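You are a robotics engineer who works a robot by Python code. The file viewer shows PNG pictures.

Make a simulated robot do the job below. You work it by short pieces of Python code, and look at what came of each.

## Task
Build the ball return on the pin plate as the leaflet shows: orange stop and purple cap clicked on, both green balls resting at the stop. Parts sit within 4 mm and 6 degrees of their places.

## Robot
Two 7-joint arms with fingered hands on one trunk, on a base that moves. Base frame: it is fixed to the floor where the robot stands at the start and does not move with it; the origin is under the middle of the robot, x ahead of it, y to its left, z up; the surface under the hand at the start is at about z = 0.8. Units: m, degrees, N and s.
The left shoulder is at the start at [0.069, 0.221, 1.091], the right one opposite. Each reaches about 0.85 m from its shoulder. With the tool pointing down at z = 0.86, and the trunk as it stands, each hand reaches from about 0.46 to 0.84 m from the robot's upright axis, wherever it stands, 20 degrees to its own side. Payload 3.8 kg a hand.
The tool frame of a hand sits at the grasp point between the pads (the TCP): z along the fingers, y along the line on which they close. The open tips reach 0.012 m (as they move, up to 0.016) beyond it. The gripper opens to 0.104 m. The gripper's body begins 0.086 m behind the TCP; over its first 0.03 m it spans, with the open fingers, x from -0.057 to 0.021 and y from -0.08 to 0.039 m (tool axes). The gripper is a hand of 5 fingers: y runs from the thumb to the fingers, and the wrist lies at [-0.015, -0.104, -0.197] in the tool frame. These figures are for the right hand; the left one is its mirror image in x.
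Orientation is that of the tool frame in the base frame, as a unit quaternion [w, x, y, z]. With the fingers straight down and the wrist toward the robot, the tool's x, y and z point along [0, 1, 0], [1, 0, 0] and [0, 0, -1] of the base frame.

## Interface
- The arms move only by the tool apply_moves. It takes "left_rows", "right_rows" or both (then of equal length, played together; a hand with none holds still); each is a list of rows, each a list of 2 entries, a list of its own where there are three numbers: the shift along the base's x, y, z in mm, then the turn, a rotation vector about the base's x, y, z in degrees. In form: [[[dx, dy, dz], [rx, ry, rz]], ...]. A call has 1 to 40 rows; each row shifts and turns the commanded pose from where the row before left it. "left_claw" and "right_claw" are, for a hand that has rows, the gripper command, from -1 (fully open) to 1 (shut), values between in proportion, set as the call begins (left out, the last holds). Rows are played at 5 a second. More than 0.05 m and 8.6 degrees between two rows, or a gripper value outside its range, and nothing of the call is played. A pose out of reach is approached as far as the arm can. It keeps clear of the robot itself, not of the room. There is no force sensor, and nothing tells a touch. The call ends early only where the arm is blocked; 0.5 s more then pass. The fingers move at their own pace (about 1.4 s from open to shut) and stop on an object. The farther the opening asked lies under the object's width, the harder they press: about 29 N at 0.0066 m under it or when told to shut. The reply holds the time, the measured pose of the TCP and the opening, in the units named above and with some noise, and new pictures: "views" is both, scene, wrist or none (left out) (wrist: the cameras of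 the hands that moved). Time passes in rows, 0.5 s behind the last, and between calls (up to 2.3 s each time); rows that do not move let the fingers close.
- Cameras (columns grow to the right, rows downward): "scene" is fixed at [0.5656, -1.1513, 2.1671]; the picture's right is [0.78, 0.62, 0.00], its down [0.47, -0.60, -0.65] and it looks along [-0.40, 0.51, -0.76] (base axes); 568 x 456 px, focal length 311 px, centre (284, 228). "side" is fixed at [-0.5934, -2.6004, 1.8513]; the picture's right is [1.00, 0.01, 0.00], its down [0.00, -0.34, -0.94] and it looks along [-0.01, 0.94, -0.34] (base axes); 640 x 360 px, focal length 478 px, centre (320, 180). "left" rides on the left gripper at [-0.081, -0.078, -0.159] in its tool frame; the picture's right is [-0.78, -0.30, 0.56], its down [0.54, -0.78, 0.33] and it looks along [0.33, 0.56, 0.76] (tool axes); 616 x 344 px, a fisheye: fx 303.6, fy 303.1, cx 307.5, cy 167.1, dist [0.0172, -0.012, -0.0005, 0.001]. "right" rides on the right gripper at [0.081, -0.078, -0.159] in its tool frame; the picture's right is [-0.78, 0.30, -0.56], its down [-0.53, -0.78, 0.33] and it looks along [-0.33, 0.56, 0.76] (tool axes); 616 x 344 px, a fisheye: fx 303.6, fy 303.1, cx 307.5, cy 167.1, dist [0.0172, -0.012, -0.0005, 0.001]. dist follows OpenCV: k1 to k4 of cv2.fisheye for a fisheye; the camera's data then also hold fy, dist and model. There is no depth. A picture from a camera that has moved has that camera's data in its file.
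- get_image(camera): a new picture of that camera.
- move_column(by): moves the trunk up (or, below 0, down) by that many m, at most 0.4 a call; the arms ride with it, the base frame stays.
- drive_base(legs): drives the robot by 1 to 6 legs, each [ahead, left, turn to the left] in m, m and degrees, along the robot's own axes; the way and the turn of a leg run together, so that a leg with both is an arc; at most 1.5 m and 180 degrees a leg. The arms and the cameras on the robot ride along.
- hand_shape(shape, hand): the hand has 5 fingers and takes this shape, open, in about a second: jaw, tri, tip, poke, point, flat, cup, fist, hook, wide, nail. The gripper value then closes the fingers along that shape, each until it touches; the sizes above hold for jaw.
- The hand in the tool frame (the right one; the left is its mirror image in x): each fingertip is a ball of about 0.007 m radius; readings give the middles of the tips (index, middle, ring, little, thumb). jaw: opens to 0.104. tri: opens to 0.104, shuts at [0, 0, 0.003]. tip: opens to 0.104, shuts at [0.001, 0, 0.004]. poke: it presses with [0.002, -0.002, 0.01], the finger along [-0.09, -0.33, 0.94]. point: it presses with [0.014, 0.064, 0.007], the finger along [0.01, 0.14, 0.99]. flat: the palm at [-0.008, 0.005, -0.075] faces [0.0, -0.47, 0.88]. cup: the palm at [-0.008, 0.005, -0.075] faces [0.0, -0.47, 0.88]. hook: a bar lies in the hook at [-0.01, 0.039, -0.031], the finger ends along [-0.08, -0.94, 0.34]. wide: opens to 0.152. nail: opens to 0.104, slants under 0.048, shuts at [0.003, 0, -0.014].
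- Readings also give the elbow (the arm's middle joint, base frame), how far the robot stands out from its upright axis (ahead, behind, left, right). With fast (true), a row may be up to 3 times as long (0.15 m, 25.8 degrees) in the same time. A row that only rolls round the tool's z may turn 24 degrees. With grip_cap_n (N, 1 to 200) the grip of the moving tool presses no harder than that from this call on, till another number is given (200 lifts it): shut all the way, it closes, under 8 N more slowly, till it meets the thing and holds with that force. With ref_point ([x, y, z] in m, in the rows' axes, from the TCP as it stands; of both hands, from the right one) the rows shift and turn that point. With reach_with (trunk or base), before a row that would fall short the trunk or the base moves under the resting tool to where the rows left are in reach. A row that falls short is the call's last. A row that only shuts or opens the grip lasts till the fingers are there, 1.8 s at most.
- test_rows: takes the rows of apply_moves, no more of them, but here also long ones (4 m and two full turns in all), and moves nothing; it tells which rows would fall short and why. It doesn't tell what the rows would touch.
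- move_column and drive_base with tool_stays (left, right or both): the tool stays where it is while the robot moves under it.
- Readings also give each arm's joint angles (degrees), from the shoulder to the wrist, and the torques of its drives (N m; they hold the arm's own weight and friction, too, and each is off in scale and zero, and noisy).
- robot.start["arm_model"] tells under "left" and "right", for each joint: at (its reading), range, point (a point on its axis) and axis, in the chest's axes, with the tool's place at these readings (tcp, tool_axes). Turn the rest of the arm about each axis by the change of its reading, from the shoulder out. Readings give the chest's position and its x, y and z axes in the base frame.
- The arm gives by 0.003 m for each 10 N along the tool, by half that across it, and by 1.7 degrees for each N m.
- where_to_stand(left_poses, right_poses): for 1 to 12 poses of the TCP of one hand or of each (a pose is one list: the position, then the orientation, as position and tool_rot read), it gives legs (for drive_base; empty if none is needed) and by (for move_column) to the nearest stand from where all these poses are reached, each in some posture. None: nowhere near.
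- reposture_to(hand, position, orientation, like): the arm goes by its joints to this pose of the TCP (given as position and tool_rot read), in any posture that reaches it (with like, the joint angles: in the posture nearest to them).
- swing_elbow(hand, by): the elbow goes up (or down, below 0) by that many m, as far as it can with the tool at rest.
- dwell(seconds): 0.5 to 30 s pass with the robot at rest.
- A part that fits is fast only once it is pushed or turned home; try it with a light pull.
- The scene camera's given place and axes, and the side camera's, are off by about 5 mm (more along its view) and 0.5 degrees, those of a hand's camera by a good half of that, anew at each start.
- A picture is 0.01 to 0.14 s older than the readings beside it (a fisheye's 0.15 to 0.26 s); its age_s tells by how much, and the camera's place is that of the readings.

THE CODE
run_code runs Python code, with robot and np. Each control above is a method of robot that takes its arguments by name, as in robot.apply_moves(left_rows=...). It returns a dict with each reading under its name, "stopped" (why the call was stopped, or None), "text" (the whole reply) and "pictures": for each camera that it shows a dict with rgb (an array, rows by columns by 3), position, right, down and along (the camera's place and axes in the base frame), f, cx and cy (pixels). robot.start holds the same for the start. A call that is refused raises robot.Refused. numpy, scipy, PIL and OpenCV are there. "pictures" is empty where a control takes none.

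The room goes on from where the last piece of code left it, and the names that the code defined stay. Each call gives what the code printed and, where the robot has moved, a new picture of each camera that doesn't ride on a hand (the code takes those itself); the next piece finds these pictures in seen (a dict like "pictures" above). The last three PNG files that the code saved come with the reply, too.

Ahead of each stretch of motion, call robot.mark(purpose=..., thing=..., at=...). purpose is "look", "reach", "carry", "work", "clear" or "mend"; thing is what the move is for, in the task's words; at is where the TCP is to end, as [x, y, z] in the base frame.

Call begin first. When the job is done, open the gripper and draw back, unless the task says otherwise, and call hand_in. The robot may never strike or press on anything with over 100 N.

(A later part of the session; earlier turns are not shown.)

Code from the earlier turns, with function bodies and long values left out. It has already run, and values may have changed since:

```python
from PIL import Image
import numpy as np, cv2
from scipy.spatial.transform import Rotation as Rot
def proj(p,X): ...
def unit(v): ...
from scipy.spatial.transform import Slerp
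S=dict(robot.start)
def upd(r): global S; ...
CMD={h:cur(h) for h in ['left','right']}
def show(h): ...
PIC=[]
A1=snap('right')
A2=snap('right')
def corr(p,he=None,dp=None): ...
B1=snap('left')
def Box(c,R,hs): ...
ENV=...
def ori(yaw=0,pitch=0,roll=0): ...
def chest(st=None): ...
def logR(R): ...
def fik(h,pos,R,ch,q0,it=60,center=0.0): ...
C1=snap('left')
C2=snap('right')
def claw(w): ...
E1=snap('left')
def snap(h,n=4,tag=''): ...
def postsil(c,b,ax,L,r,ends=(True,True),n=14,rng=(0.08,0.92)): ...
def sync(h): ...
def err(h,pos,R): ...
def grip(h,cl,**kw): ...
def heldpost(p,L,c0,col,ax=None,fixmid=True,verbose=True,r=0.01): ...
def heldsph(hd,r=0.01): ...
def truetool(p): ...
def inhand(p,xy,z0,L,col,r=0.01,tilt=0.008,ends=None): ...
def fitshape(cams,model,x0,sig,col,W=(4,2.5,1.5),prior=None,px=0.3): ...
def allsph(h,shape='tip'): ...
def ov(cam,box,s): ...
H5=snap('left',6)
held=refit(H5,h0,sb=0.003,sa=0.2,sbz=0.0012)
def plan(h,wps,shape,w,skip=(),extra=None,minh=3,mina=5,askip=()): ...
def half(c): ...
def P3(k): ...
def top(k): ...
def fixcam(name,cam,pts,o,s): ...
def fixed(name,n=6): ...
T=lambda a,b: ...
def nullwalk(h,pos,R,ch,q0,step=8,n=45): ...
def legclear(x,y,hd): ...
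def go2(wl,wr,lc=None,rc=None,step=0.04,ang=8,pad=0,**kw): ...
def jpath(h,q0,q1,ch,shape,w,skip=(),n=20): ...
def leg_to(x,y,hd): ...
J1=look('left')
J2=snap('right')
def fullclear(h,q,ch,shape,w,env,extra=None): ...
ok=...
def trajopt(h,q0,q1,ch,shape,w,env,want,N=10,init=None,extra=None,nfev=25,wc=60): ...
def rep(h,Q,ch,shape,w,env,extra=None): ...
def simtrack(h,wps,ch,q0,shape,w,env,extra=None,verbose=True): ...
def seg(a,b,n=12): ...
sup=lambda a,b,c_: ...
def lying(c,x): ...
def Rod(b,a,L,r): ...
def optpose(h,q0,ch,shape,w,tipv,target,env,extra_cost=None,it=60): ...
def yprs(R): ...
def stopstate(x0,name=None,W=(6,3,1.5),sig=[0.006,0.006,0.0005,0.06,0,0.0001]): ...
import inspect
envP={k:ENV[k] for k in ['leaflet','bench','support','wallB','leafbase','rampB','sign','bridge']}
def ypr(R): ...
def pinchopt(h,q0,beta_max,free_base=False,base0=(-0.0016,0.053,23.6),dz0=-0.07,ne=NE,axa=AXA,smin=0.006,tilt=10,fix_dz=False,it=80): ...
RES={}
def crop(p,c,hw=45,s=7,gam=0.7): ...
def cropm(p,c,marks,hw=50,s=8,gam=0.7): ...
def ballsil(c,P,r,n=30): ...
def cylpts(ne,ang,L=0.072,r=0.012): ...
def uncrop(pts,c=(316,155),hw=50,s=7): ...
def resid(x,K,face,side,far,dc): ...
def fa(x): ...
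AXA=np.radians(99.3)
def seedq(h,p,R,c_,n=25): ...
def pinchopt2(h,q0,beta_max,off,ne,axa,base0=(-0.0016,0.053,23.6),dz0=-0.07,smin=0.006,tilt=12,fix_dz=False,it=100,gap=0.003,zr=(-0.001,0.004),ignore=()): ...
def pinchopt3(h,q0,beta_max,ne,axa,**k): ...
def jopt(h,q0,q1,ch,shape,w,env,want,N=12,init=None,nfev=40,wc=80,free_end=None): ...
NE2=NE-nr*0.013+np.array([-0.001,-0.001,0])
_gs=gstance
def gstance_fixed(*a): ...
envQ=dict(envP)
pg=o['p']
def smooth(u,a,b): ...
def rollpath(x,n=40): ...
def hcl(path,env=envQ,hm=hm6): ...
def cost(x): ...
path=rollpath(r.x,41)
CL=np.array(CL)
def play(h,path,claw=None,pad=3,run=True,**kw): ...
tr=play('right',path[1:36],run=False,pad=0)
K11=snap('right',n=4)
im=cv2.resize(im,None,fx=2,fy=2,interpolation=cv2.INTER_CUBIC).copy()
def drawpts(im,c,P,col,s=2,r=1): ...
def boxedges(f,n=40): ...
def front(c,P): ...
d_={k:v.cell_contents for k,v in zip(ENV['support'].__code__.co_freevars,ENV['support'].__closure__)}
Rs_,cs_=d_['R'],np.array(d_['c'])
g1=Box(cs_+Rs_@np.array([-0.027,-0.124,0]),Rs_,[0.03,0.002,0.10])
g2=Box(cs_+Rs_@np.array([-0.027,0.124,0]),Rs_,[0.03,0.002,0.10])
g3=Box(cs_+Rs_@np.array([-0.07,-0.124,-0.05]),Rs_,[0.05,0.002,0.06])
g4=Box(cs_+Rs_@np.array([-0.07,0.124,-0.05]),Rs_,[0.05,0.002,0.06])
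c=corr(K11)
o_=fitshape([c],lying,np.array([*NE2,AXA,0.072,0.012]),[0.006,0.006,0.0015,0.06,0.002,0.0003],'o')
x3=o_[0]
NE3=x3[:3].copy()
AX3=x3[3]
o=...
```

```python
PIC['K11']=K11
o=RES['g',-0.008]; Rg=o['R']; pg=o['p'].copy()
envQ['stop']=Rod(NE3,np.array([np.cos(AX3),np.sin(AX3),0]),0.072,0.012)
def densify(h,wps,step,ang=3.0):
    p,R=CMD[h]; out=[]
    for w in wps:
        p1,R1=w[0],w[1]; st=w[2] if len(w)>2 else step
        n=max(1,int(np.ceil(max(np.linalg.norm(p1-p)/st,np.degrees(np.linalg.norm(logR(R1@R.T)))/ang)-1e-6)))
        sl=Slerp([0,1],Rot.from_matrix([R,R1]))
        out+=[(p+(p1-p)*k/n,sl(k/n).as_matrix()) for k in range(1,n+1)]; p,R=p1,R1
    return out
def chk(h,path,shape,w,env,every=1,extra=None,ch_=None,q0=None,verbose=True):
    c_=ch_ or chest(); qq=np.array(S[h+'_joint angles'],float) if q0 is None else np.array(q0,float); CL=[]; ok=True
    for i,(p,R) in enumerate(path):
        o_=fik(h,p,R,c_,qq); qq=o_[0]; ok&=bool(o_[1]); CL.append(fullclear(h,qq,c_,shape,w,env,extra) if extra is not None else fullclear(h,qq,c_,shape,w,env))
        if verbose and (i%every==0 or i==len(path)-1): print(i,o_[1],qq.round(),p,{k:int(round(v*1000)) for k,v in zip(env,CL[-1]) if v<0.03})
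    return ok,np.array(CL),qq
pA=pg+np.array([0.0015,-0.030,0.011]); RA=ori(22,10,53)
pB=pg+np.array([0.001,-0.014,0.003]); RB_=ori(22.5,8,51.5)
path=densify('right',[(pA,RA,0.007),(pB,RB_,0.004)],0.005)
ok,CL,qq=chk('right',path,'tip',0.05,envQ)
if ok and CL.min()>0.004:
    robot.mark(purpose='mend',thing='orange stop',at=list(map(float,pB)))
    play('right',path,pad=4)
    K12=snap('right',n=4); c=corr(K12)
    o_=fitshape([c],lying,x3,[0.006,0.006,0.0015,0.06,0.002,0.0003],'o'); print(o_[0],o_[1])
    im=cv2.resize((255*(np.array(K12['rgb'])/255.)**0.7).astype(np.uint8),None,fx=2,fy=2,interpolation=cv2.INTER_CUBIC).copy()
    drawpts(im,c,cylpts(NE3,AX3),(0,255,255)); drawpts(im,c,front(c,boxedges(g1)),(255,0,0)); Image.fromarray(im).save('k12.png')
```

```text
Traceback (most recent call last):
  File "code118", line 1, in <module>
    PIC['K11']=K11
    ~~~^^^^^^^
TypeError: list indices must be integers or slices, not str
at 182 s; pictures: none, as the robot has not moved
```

```python
o=RES['g',-0.008]; Rg=o['R']; pg=o['p'].copy()
envQ['stop']=Rod(NE3,np.array([np.cos(AX3),np.sin(AX3),0]),0.072,0.012)
def densify(h,wps,step,ang=3.0):
    p,R=CMD[h]; out=[]
    for w in wps:
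        p1,R1=w[0],w[1]; st=w[2] if len(w)>2 else step
        n=max(1,int(np.ceil(max(np.linalg.norm(p1-p)/st,np.degrees(np.linalg.norm(logR(R1@R.T)))/ang)-1e-6)))
        sl=Slerp([0,1],Rot.from_matrix([R,R1]))
        out+=[(p+(p1-p)*k/n,sl(k/n).as_matrix()) for k in range(1,n+1)]; p,R=p1,R1
    return out
def chk(h,path,shape,w,env,every=1,extra=None,ch_=None,q0=None,verbose=True):
    c_=ch_ or chest(); qq=np.array(S[h+'_joint angles'],float) if q0 is None else np.array(q0,float); CL=[]; ok=True
    for i,(p,R) in enumerate(path):
        o_=fik(h,p,R,c_,qq); qq=o_[0]; ok&=bool(o_[1]); CL.append(fullclear(h,qq,c_,shape,w,env,extra) if extra is not None else fullclear(h,qq,c_,shape,w,env))
        if verbose and (i%every==0 or i==len(path)-1): print(i,o_[1],qq.round(),p,{k:int(round(v*1000)) for k,v in zip(env,CL[-1]) if v<0.03})
    return ok,np.array(CL),qq
pA=pg+np.array([0.0015,-0.030,0.011]); RA=ori(22,10,53)
pB=pg+np.array([0.001,-0.014,0.003]); RB_=ori(22.5,8,51.5)
path=densify('right',[(pA,RA,0.007),(pB,RB_,0.004)],0.005)
ok,CL,qq=chk('right',path,'tip',0.05,envQ)
if ok and CL.min()>0.004:
    robot.mark(purpose='mend',thing='orange stop',at=list(map(float,pB)))
    play('right',path,pad=4)
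    K12=snap('right',n=4); c=corr(K12)
    o_=fitshape([c],lying,x3,[0.006,0.006,0.0015,0.06,0.002,0.0003],'o'); print(o_[0],o_[1])
    im=cv2.resize((255*(np.array(K12['rgb'])/255.)**0.7).astype(np.uint8),None,fx=2,fy=2,interpolation=cv2.INTER_CUBIC).copy()
    drawpts(im,c,cylpts(NE3,AX3),(0,255,255)); drawpts(im,c,front(c,boxedges(g1)),(255,0,0)); Image.fromarray(im).save('k12.png')
```

```text
0 True [ 92.  63. -86.  46. -13.  57. 159.] [ 0.7911 -0.0629  0.8542] {'leaflet': 14, 'bench': 24, 'support': 21, 'wallB': 16}
1 True [ 92.  63. -86.  46. -14.  56. 157.] [ 0.7915 -0.0578  0.8498] {'leaflet': 12, 'bench': 23, 'support': 21, 'wallB': 15}
2 True [ 92.  62. -86.  46. -15.  56. 156.] [ 0.7919 -0.0528  0.8454] {'leaflet': 11, 'bench': 21, 'support': 22, 'wallB': 13}
3 True [ 92.  62. -86.  46. -15.  55. 154.] [ 0.7923 -0.0478  0.841 ] {'leaflet': 12, 'bench': 19, 'support': 22, 'wallB': 11, 'leafbase': 26, 'stop': 29}
4 True [ 93.  61. -86.  46. -16.  55. 152.] [ 0.7927 -0.0427  0.8367] {'leaflet': 12, 'bench': 17, 'support': 22, 'wallB': 9, 'leafbase': 21, 'stop': 23}
5 True [ 93.  61. -86.  46. -17.  54. 151.] [ 0.7931 -0.0377  0.8323] {'leaflet': 12, 'bench': 15, 'support': 23, 'wallB': 7, 'leafbase': 17, 'stop': 18}
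6 True [ 93.  60. -86.  47. -18.  54. 149.] [ 0.7936 -0.0327  0.8279] {'leaflet': 13, 'bench': 13, 'support': 24, 'wallB': 6, 'leafbase': 12, 'stop': 12}
7 True [ 93.  60. -86.  47. -18.  53. 150.] [ 0.7935 -0.0295  0.8263] {'leaflet': 14, 'bench': 12, 'support': 25, 'wallB': 5, 'leafbase': 11, 'stop': 10}
8 True [ 93.  60. -87.  47. -19.  53. 150.] [ 0.7934 -0.0263  0.8247] {'leaflet': 15, 'bench': 10, 'support': 22, 'wallB': 5, 'leafbase': 10, 'stop': 8}
9 True [ 93.  59. -87.  47. -19.  53. 151.] [ 0.7933 -0.0231  0.8231] {'leaflet': 16, 'bench': 9, 'support': 18, 'wallB': 5, 'leafbase': 9, 'stop': 6}
10 True [ 94.  59. -88.  47. -20.  52. 151.] [ 0.7932 -0.0199  0.8215] {'leaflet': 17, 'bench': 8, 'support': 15, 'wallB': 4, 'leafbase': 8, 'stop': 5}
11 True [ 94.  59. -88.  47. -20.  52. 152.] [ 0.7931 -0.0167  0.8199] {'leaflet': 18, 'bench': 6, 'support': 13, 'wallB': 4, 'leafbase': 7, 'stop': 5}
right t 185.3 pos [ 0.7932 -0.0185  0.8201] err mm [ 0.1 -1.8  0.2] rot err [ 0.1 -0.5 -0.2] w 0.0499 q [93.5, 59.0, -87.3, 47.8, -20.5, 51.7, 151.7] elbow [0.4247, -0.2539, 0.9838] tq [17.83, 1.99, 5.72, -0.27, 0.94, 0.23, -0.37] stopped None
[ 0.8    -0.0115  0.8109  1.7244  0.0721  0.012 ] [0.0007 0.001  0.0014 0.0033 0.0019 0.0001]
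at 185 s; pictures: scene, side, k12.png
```

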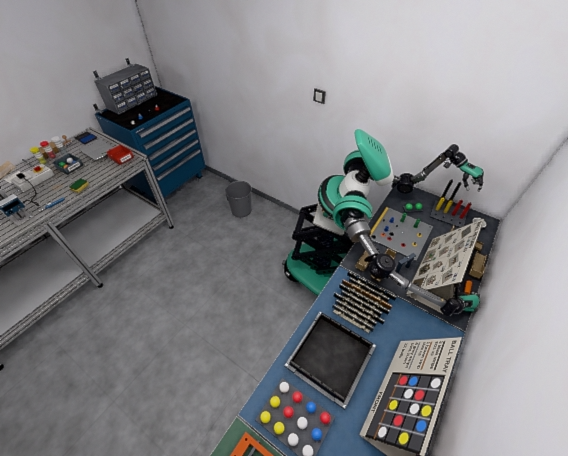

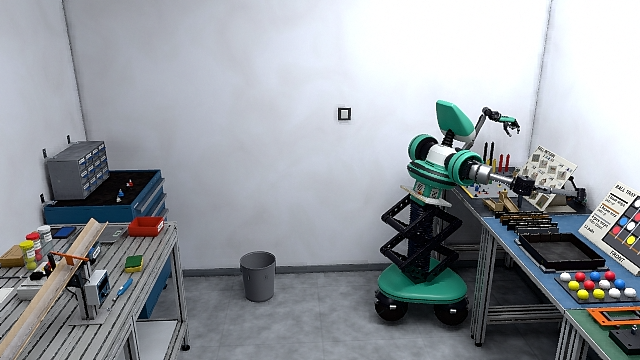

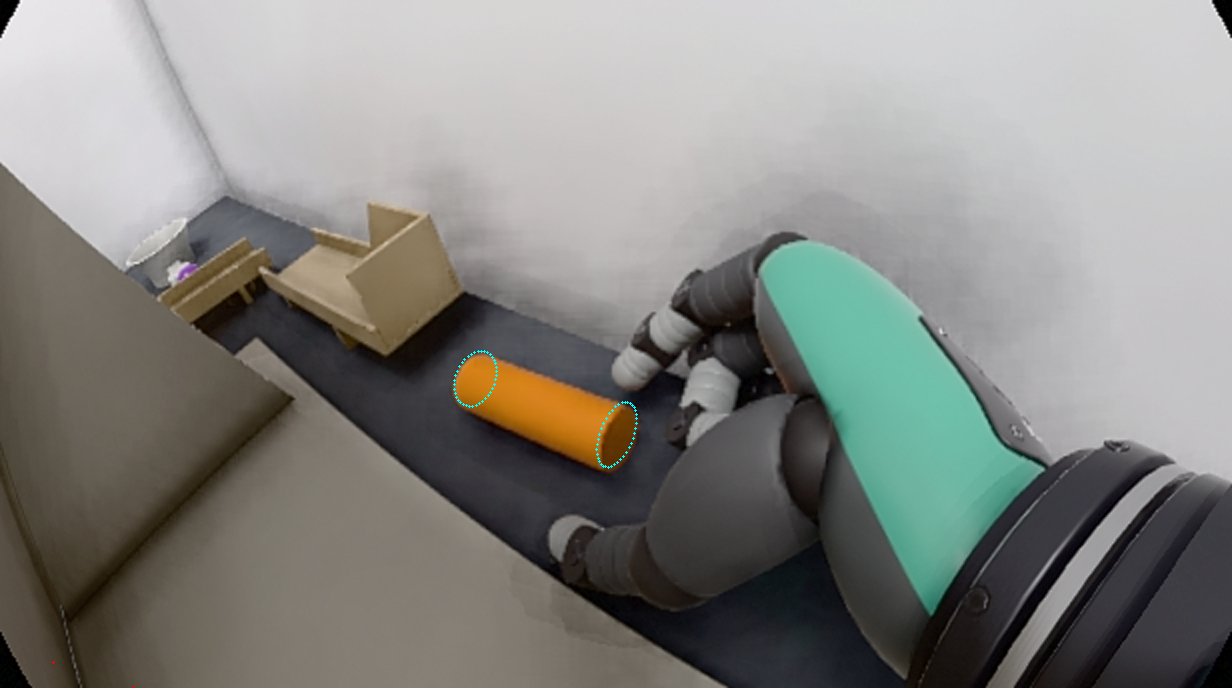

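```python
pg2=pg+np.array([0,-0.0005,-0.0003])
path=densify('right',[(pg2,Rg,0.0035)],0.0035)
ok,CL,qq=chk('right',path,'tip',0.05,envQ)
if ok and CL.min()>0.002:
    robot.mark(purpose='mend',thing='orange stop',at=list(map(float,pg2)))
    play('right',path,pad=2)
    e_=S['right_position']-CMD['right'][0]
    if np.abs(e_).max()<0.003:
        grip('right',1,grip_cap_n=15)
        upd(robot.dwell(seconds=0.5)); show('right'); print(S['right_fingertips'])
    K13=snap('right',n=3); c=corr(K13)
    im=cv2.resize((255*(np.array(K13['rgb'])/255.)**0.7).astype(np.uint8),None,fx=2,fy=2,interpolation=cv2.INTER_CUBIC).copy()
    drawpts(im,c,cylpts(NE3,AX3),(0,255,255)); Image.fromarray(im).save('k13.png')
```

```text
0 True [ 94.  59. -88.  48. -21.  51. 153.] [ 0.7928 -0.0133  0.8191] {'leaflet': 15, 'bench': 6, 'support': 10, 'wallB': 4, 'leafbase': 6, 'stop': 5}
1 True [ 94.  58. -88.  48. -21.  51. 153.] [ 0.7926 -0.0099  0.8183] {'leaflet': 12, 'bench': 5, 'support': 7, 'wallB': 4, 'leafbase': 6, 'stop': 5}
2 True [ 94.  58. -88.  49. -22.  50. 154.] [ 0.7923 -0.0065  0.8174] {'leaflet': 9, 'bench': 4, 'support': 5, 'wallB': 4, 'leafbase': 5, 'stop': 4}
3 True [ 94.  58. -89.  49. -22.  50. 154.] [ 0.7921 -0.0032  0.8166] {'leaflet': 6, 'bench': 3, 'support': 4, 'wallB': 4, 'leafbase': 5, 'stop': 4}
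right t 186.8 pos [ 0.7913 -0.004   0.8169] err mm [-0.8 -0.8  0.3] rot err [-0.1  0.1  0.1] w 0.0499 q [94.5, 58.1, -88.6, 49.0, -22.5, 50.0, 154.2] elbow [0.4238, -0.2561, 0.9812] tq [18.27, 0.47, 5.63, -1.1, 0.81, 0.26, -0.31] stopped None
grip 0.0212 [[0.0009, 0.0231, 0.0038], [-0.0088, -0.005, -0.051], [-0.0254, -0.0066, -0.0576], [-0.0358, -0.0082, -0.065], [-0.0002, -0.0113, 0.0026]] None
right t 189.7 pos [ 0.7915 -0.0039  0.8168] err mm [-0.6 -0.7  0.2] rot err [-0.1  0.1  0.1] w 0.0212 q [94.5, 58.0, -88.6, 48.8, -22.4, 50.1, 154.1] elbow [0.429, -0.2518, 0.9806] tq [17.17, 0.88, 5.41, -0.22, 0.71, 0.19, -0.4] stopped None
[[-0.0005, 0.0215, 0.0039], [-0.0086, -0.004, -0.0552], [-0.025, -0.0065, -0.062], [-0.0357, -0.0076, -0.0675], [0.0011, -0.0113, 0.0022]]
at 190 s; pictures: scene, side, k13.png
```

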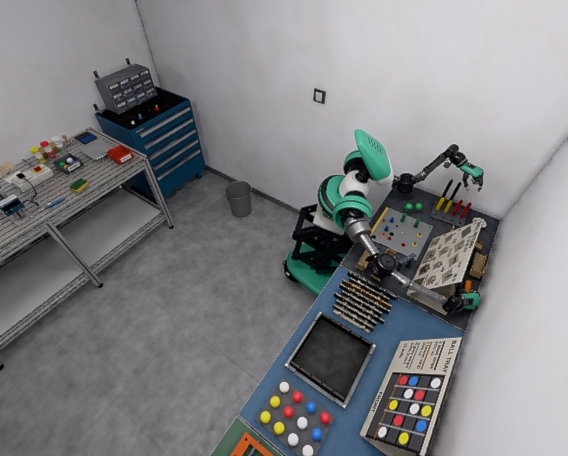

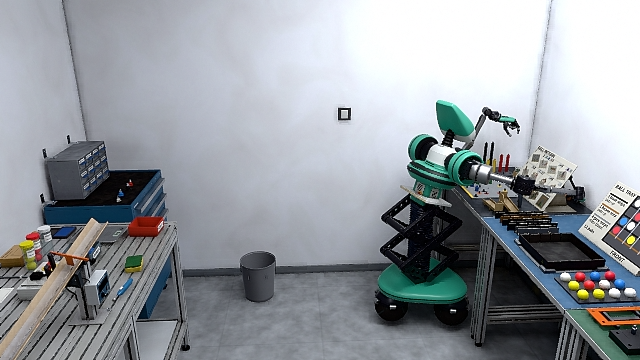

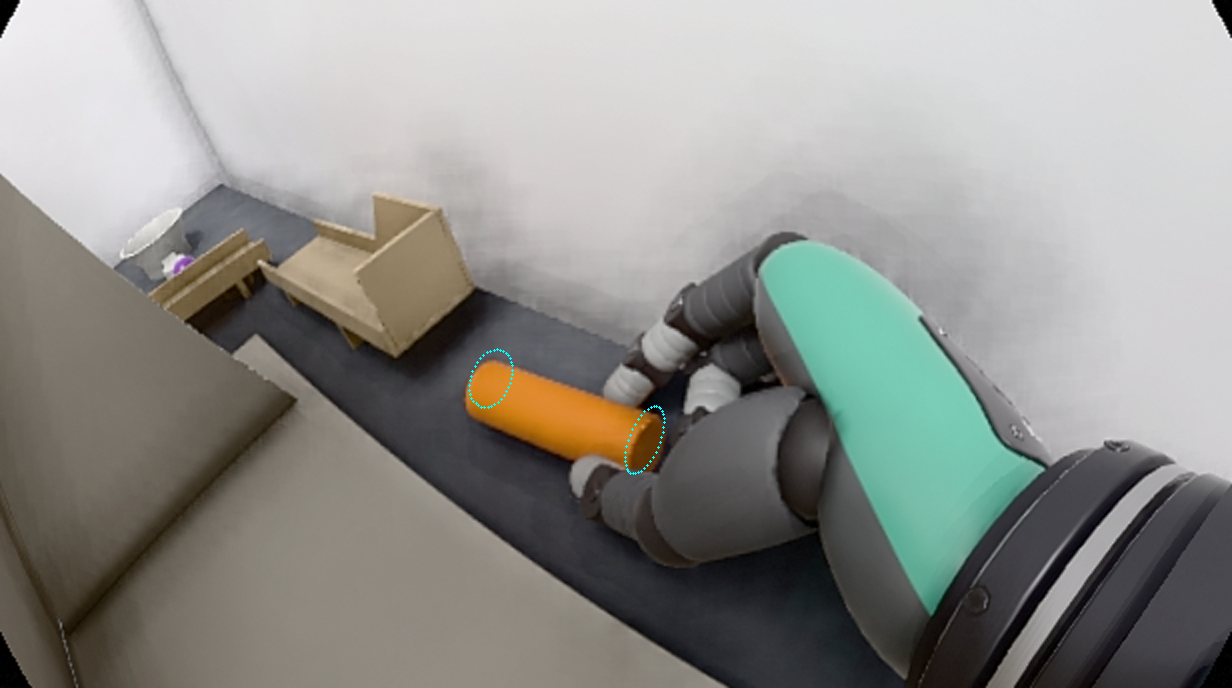

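```python
envO={k:v for k,v in envP.items()}
path=densify('right',[(pB,RB_,0.004),(pA+[-0.001,-0.006,0.002],RA,0.006)],0.005)
ok,CL,qq=chk('right',path,'tip',0.024,envO,every=3)
if ok and CL.min()>0.002:
    robot.mark(purpose='mend',thing='orange stop',at=list(map(float,path[-1][0])))
    play('right',path,pad=3); print(S['right_fingertips'])
    K14=snap('right',n=3); c=corr(K14)
    Image.fromarray(np.hstack([cropm(K13,(285,208),[],hw=70,s=5),cropm(K14,(285,208),[],hw=70,s=5)])).save('cmp.png')
```

```text
0 True [ 94.  58. -88.  49. -22.  50. 154.] [ 0.7923 -0.0065  0.8174] {'leaflet': 9, 'bench': 4, 'support': 5, 'wallB': 4, 'leafbase': 17}
3 True [ 94.  59. -87.  47. -21.  52. 152.] [ 0.7931 -0.0167  0.8199] {'leaflet': 18, 'bench': 6, 'support': 13, 'wallB': 4, 'leafbase': 18}
6 True [ 93.  60. -86.  47. -19.  53. 150.] [ 0.7928 -0.0299  0.8259] {'leaflet': 13, 'bench': 12, 'support': 24, 'wallB': 6, 'leafbase': 20}
8 True [ 92.  61. -86.  47. -18.  54. 149.] [ 0.7926 -0.0387  0.8299] {'leaflet': 10, 'bench': 16, 'support': 25, 'wallB': 7, 'leafbase': 22}
right t 192.2 pos [ 0.7918 -0.0404  0.8295] err mm [-0.8 -1.7 -0.4] rot err [-0.2 -0.1  0.2] w 0.021 q [92.4, 60.7, -85.3, 46.5, -18.6, 54.6, 149.6] elbow [0.418, -0.2642, 0.9815] tq [17.65, 1.0, 5.95, -0.85, 1.0, 0.27, -0.34] stopped None
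[[0.0012, 0.0224, 0.0038], [-0.0086, -0.0024, -0.0592], [-0.0242, -0.0049, -0.0665], [-0.0371, -0.0055, -0.0701], [-0.0003, -0.0112, 0.0026]]
at 192 s; pictures: scene, side, cmp.png
```

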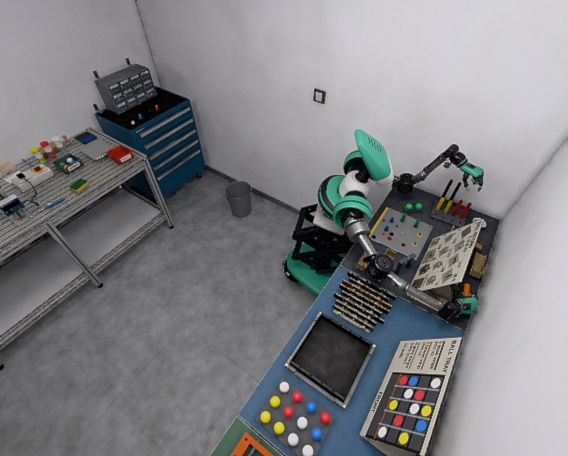

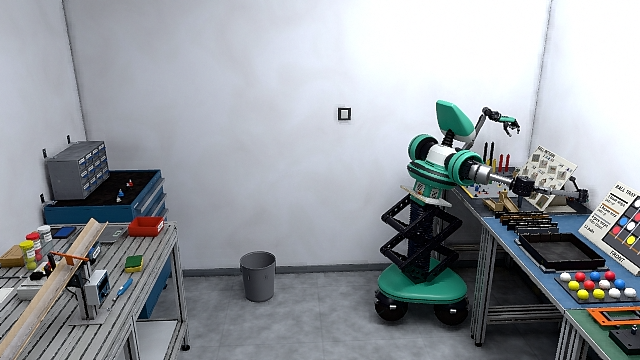

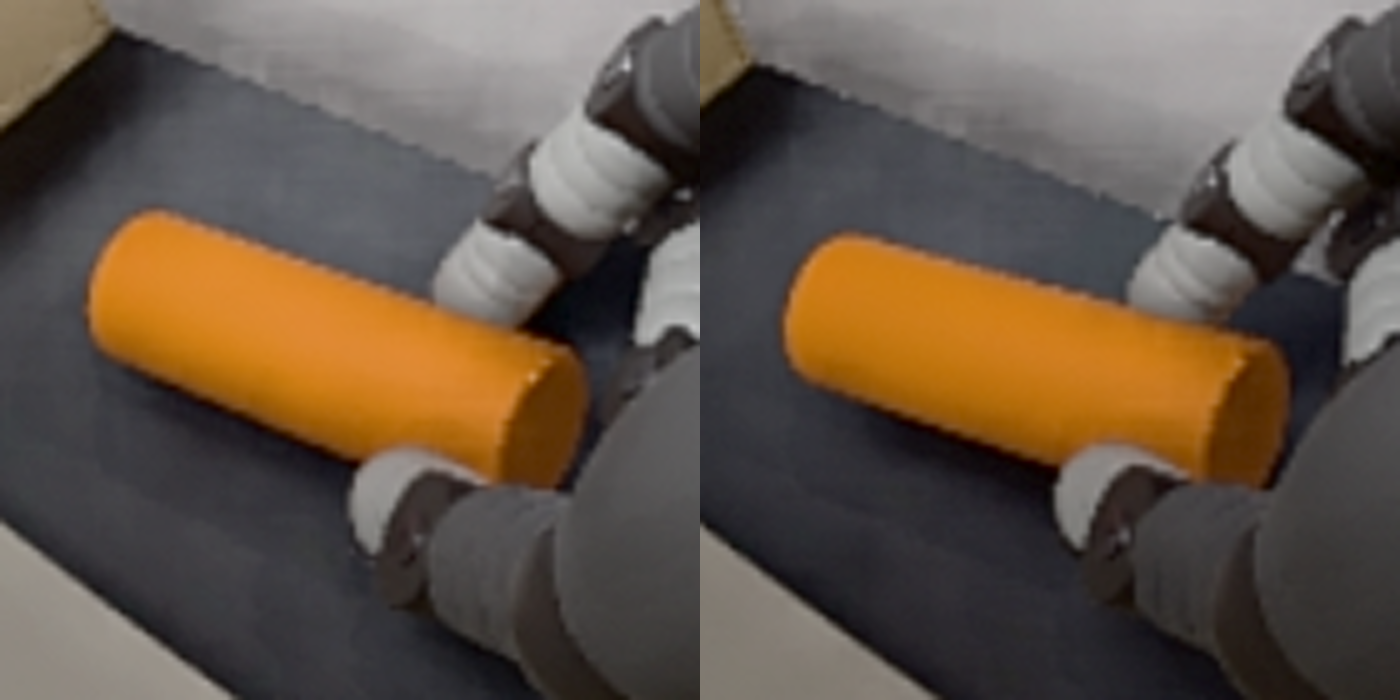

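```python
c=corr(K14)
o_=lying(c,x3); print(type(o_),[np.shape(a) for a in o_] if isinstance(o_,tuple) else np.shape(o_))
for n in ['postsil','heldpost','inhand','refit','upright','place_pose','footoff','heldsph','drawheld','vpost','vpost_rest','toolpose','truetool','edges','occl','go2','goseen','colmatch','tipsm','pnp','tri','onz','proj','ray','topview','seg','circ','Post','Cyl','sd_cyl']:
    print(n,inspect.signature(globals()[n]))
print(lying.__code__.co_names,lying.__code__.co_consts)
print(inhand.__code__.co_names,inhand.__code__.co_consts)
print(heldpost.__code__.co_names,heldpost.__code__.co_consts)
print({k:v for k,v in held.items()})
```

```text
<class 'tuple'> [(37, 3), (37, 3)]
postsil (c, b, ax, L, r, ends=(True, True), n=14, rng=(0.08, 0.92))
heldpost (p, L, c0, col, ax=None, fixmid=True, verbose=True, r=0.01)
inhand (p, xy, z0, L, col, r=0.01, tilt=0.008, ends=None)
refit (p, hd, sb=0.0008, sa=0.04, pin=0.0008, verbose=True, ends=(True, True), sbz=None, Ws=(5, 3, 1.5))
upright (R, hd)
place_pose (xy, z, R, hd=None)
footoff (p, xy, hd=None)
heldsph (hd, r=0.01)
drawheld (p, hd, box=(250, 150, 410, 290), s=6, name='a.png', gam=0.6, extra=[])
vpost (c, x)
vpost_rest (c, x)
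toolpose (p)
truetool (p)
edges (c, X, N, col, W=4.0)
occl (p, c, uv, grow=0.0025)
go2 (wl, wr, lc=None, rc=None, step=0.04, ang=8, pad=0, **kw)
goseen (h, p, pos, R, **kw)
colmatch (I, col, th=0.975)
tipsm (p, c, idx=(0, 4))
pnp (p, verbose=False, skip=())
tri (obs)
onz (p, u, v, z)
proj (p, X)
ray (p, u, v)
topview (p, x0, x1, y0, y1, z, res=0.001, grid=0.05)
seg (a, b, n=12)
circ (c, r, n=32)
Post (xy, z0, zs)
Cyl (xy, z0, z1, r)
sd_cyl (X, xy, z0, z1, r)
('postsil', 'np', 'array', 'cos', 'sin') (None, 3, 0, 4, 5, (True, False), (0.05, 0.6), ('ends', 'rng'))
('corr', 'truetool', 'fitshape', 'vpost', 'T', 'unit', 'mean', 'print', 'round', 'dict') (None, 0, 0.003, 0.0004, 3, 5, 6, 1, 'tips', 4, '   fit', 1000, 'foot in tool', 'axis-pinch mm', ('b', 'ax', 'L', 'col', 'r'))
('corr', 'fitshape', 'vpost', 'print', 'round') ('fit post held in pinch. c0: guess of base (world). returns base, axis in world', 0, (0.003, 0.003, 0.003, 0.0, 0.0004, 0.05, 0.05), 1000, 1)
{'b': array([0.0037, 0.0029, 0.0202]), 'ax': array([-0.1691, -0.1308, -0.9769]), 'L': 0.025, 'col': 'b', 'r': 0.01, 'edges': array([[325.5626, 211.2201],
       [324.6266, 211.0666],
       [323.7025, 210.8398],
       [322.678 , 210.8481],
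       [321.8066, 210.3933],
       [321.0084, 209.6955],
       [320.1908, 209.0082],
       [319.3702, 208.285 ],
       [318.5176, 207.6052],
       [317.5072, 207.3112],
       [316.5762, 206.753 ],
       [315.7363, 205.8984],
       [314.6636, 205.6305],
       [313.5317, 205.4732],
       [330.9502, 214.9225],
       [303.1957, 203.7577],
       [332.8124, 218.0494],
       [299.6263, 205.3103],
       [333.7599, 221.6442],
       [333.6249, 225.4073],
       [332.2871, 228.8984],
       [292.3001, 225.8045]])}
at 192 s; pictures: none, as the robot has not moved
```

```python
def cylfit(ps,b0,ax0,L,r,col,sb=0.003,sa=0.1,W=(6,3,1.5),ends=(True,True),rng=(0.08,0.92),cams=None,prior=None):
    cams=cams or [corr(p) for p in ps]
    ax0=unit(np.array(ax0,float)); e1=unit(np.cross(ax0,[0.3,0.2,1] if abs(ax0[2])<0.8 else [1,0,0])); e2=np.cross(ax0,e1)
    A=lambda x:unit(ax0+x[3]*e1+x[4]*e2)
    model=lambda c,x:postsil(c,x[:3],A(x),L,r,ends=ends,rng=rng)
    o=fitshape(cams,model,np.r_[b0,0,0],list(np.ones(3)*sb)+[sa,sa],col,W=W)
    return o[0][:3],A(o[0]),o[1],o[2]
def cylring(b,a,L,r):
    e1=unit(np.cross(a,[0.3,0.2,1] if abs(a[2])<0.8 else [1,0,0])); e2=np.cross(a,e1); t=np.linspace(0,2*np.pi,40)
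    ring=r*(np.outer(np.cos(t),e1)+np.outer(np.sin(t),e2)); return np.vstack([b+ring,b+a*L+ring])
pT,RT=truetool(K14)[:2]
mid=pT+RT@((K14['tips'][0]+K14['tips'][4])/2)
a0=np.array([np.cos(np.radians(108)),np.sin(np.radians(108)),0])
b,a,sd,info=cylfit([K14],mid-a0*0.012+[0,0,-0.003],a0,0.072,0.012,'o',sb=0.002)
print(b,a,sd,'tool:',RT.T@(b-pT),RT.T@a,'mid rel',(mid-b)@a,np.linalg.norm(np.cross(mid-b,a)))
Image.fromarray(cropm(K14,(285,208),[(proj(corr(K14),cylring(b,a,0.072,0.012)),(0,255,255))],hw=70,s=6)).save('cmp.png')
hR=dict(b=RT.T@(b-pT),ax=RT.T@a,L=0.072,r=0.012,col='o')
print(np.shape(heldsph(hR,0.012)))
```

```text
[ 0.7997 -0.048   0.8244] [-0.2461  0.969   0.0233] [0.0006 0.0005 0.001  0.0143 0.0106] tool: [-0.0116  0.004  -0.0042] [0.5979 0.1431 0.7887] mid rel 0.013282708248888483 0.005085172545862555
(6, 4)
at 192 s; pictures: cmp.png
```

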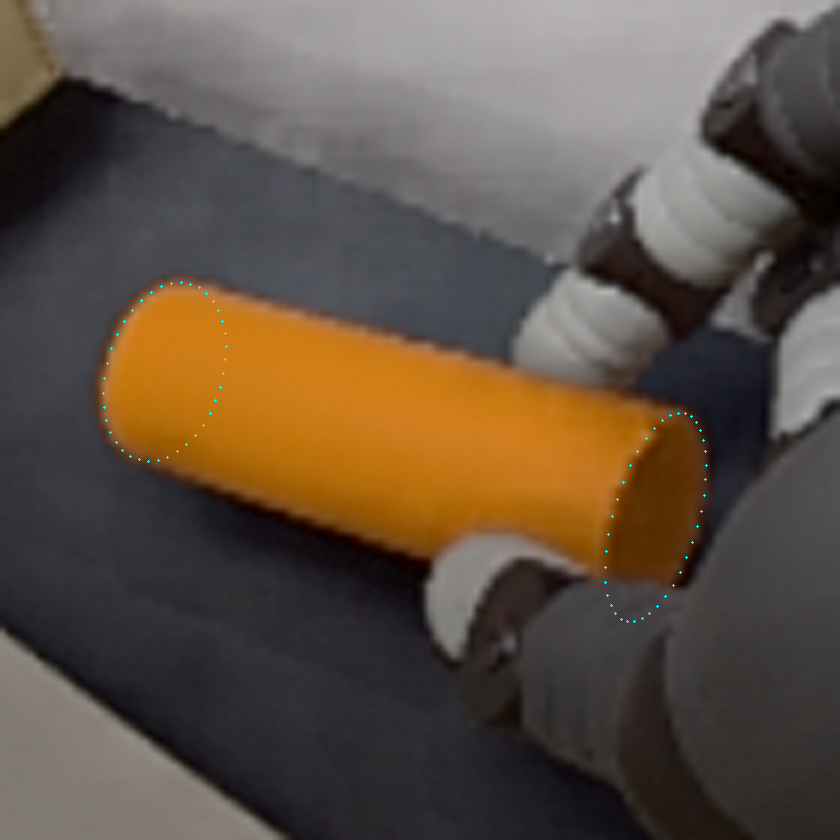

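```python
def zc(p,x0,y0,x1,y1,s=8,gam=0.7,marks=(),grid=10):
    a=np.asarray(p['rgb']).astype(float)[y0:y1,x0:x1]; a=(255*(a/255)**gam).clip(0,255).astype(np.uint8)
    a=cv2.resize(a,None,fx=s,fy=s,interpolation=cv2.INTER_CUBIC).copy()
    if grid:
        for u in range((x0//grid+1)*grid,x1,grid):
            X=int((u-x0+.5)*s); cv2.line(a,(X,0),(X,6),(255,255,0),1); cv2.putText(a,str(u),(X-12,18),0,0.38,(255,255,0),1)
        for v in range((y0//grid+1)*grid,y1,grid):
            Y=int((v-y0+.5)*s); cv2.line(a,(0,Y),(6,Y),(255,255,0),1); cv2.putText(a,str(v),(8,Y+4),0,0.38,(255,255,0),1)
    for uv,col in marks:
        for m in np.atleast_2d(uv):
            if np.all(np.isfinite(m)): cv2.circle(a,(int((m[0]-x0+.5)*s),int((m[1]-y0+.5)*s)),1,col,-1)
    return a
def sv(a,n): Image.fromarray(a).save(n)
sv(zc(K13,55,85,245,185,s=8),'a.png')
sv(zc(K11,85,145,245,230,s=9),'b.png')
sv(cv2.resize((255*(np.array(J2['rgb'])/255.)**0.7).astype(np.uint8),None,fx=2,fy=2,interpolation=cv2.INTER_CUBIC),'c.png')
```

```text
at 192 s; pictures: a.png, b.png, c.png
```

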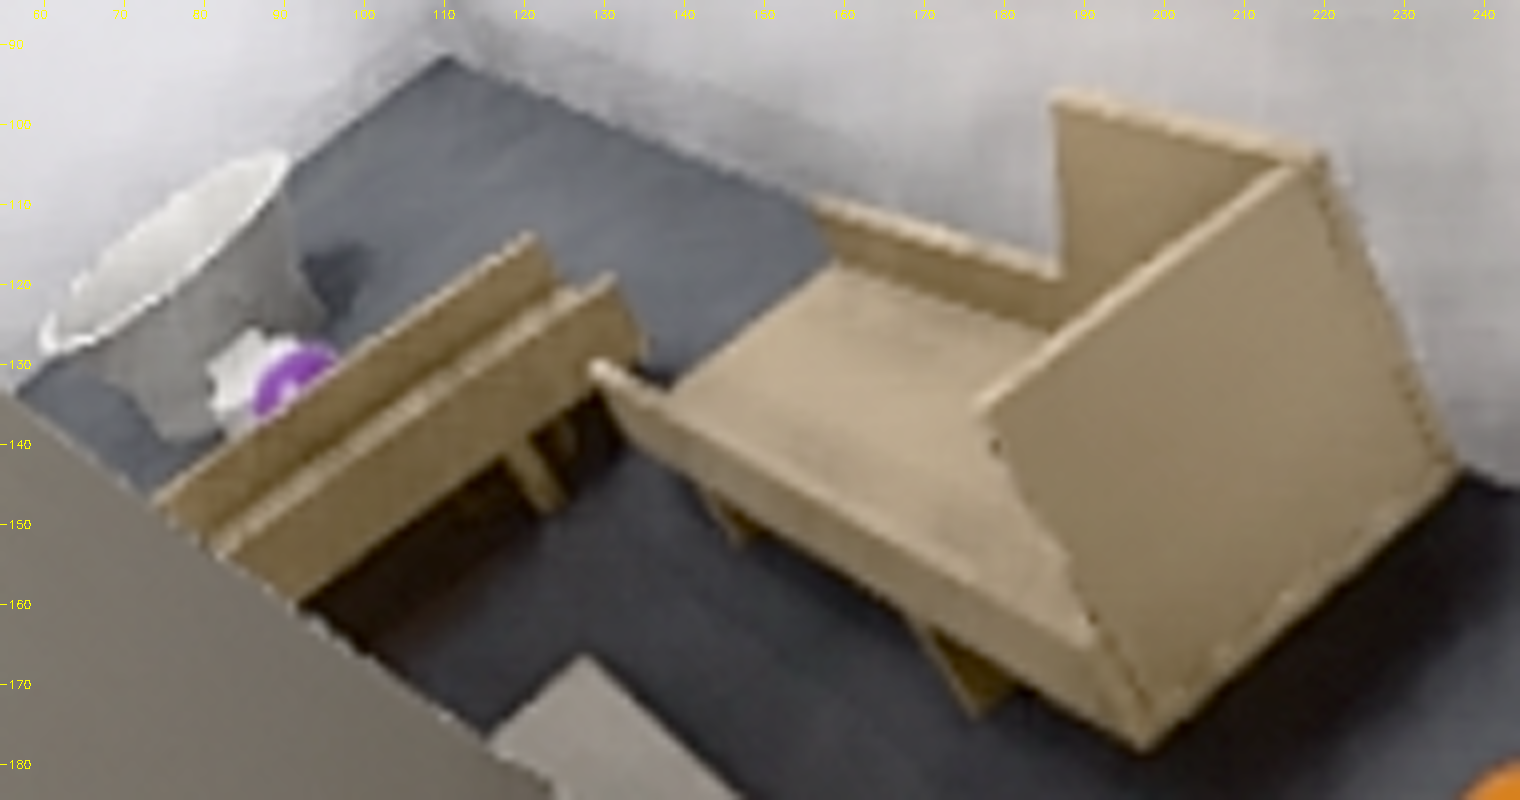

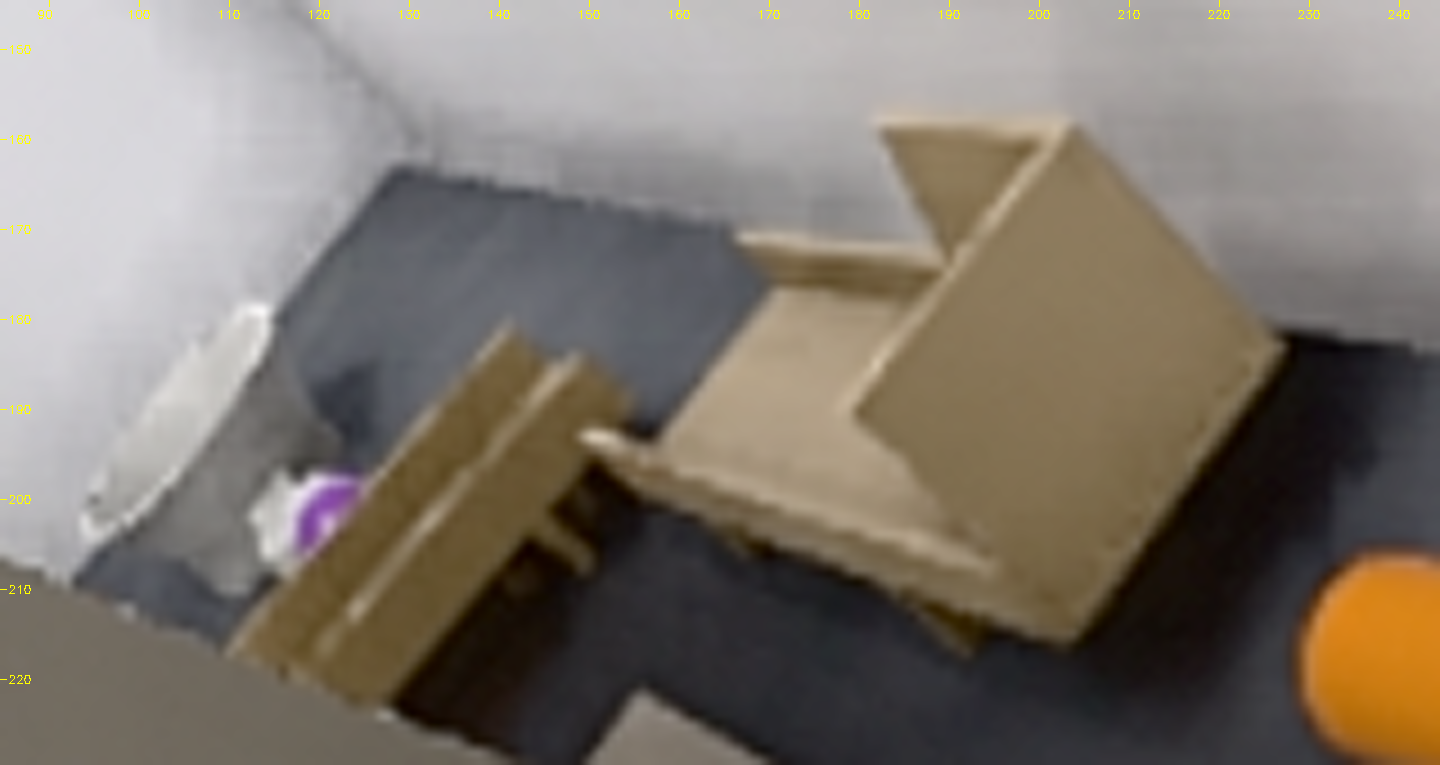

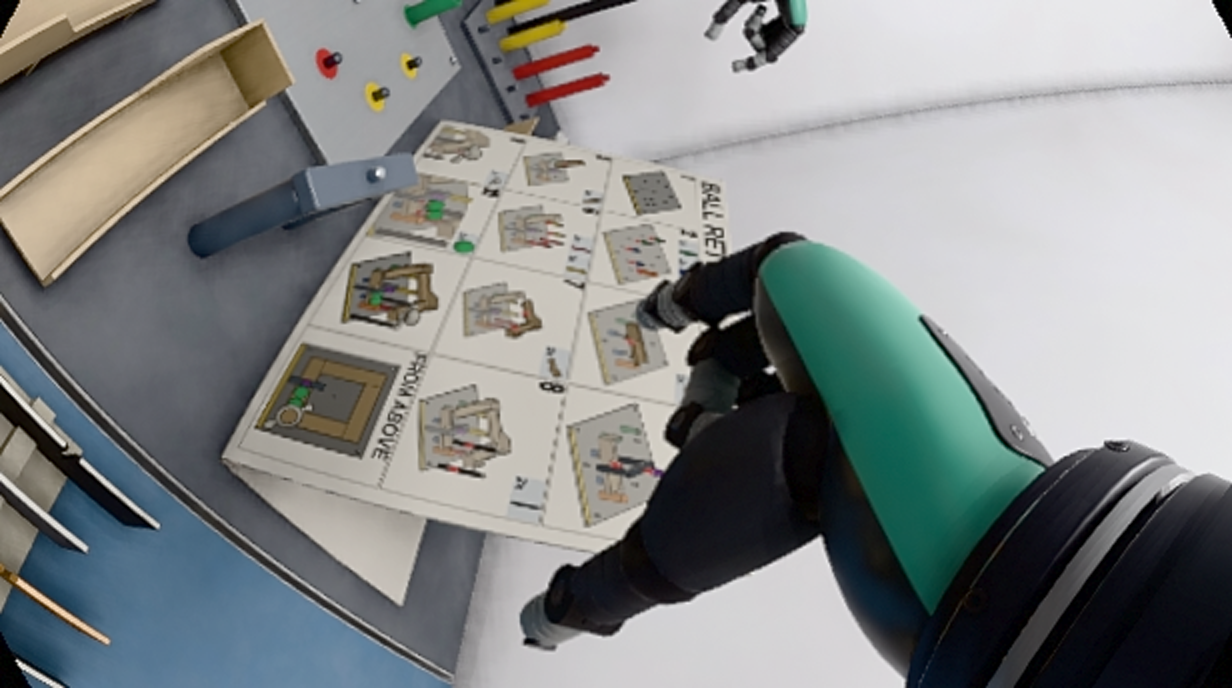

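```python
sv(zc(J2,0,0,220,150,s=7),'a.png')
f2=lambda p:cv2.resize((255*(np.array(p['rgb'])/255.)**0.7).astype(np.uint8),None,fx=1.25,fy=1.25,interpolation=cv2.INTER_CUBIC)
sv(np.vstack([np.hstack([f2(E1),f2(C1)]),np.hstack([f2(J1),f2(H5)])]),'b.png')
sv(np.vstack([np.hstack([f2(A1),f2(A2)]),np.hstack([f2(B1),f2(C2)])]),'c.png')
```

```text
at 192 s; pictures: a.png, b.png, c.png
```

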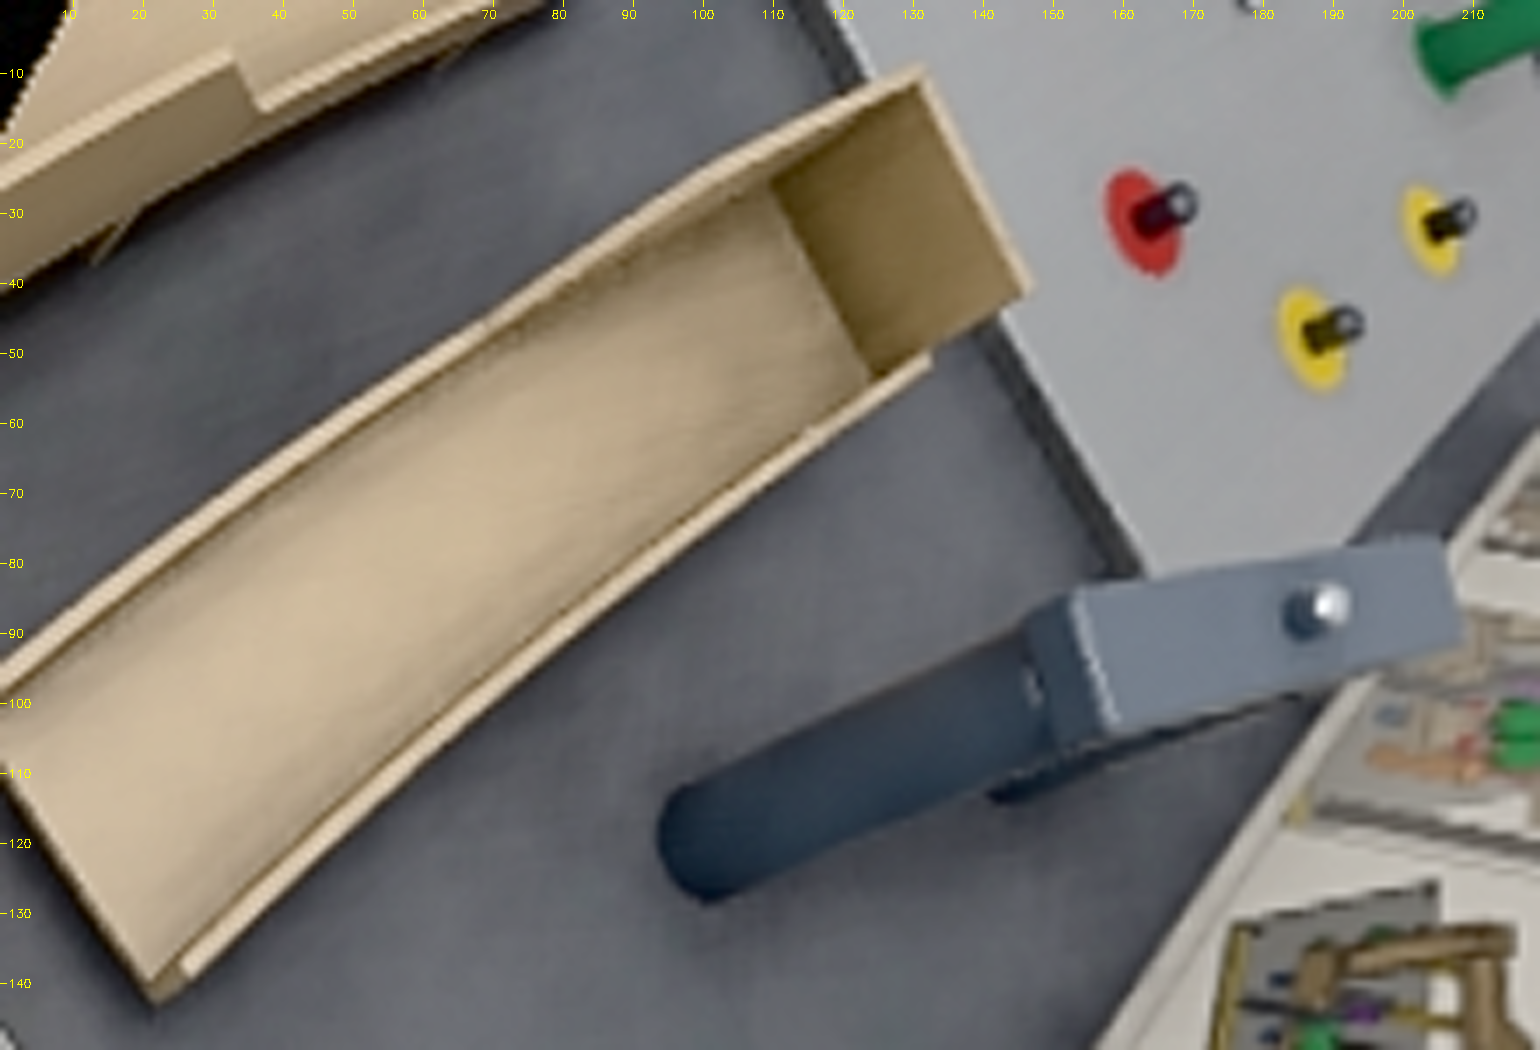

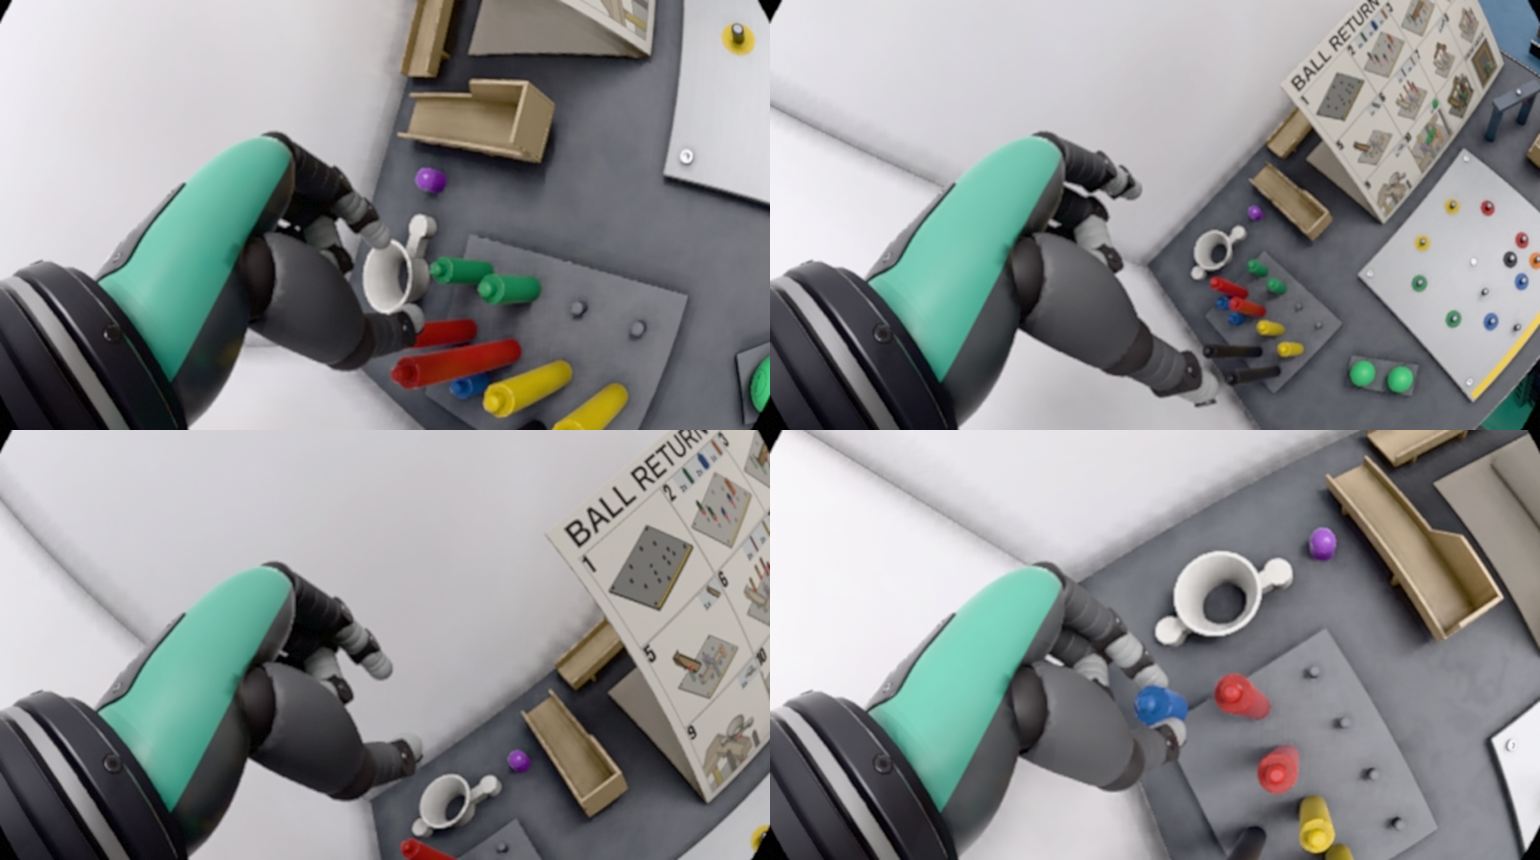

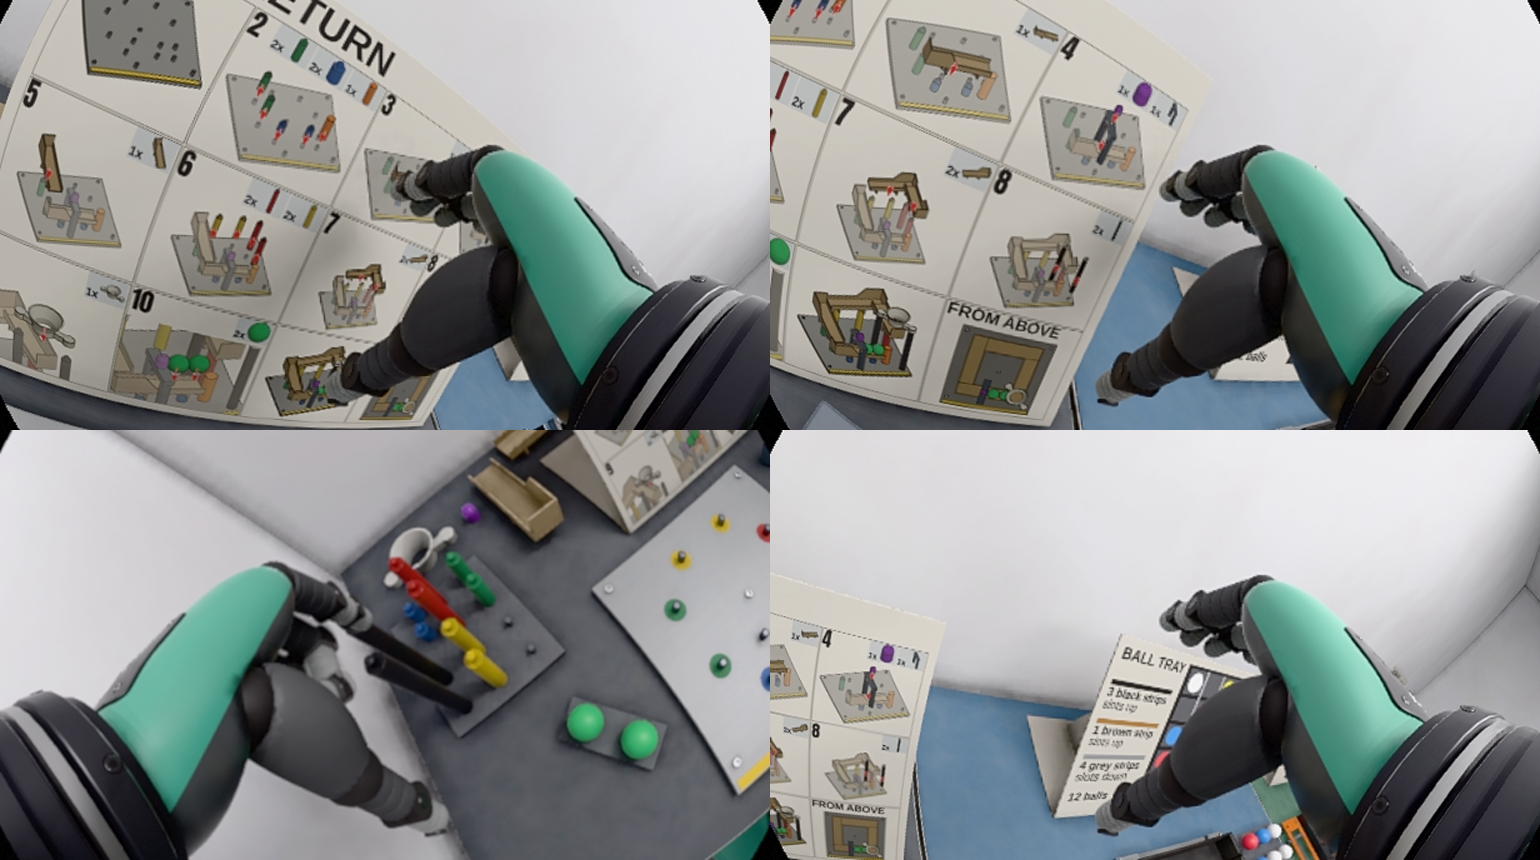

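```python
sv(zc(H5,430,0,600,180,s=6),'a.png')
sv(zc(E1,305,0,455,140,s=7),'b.png')
```

```text
at 192 s; pictures: a.png, b.png
```

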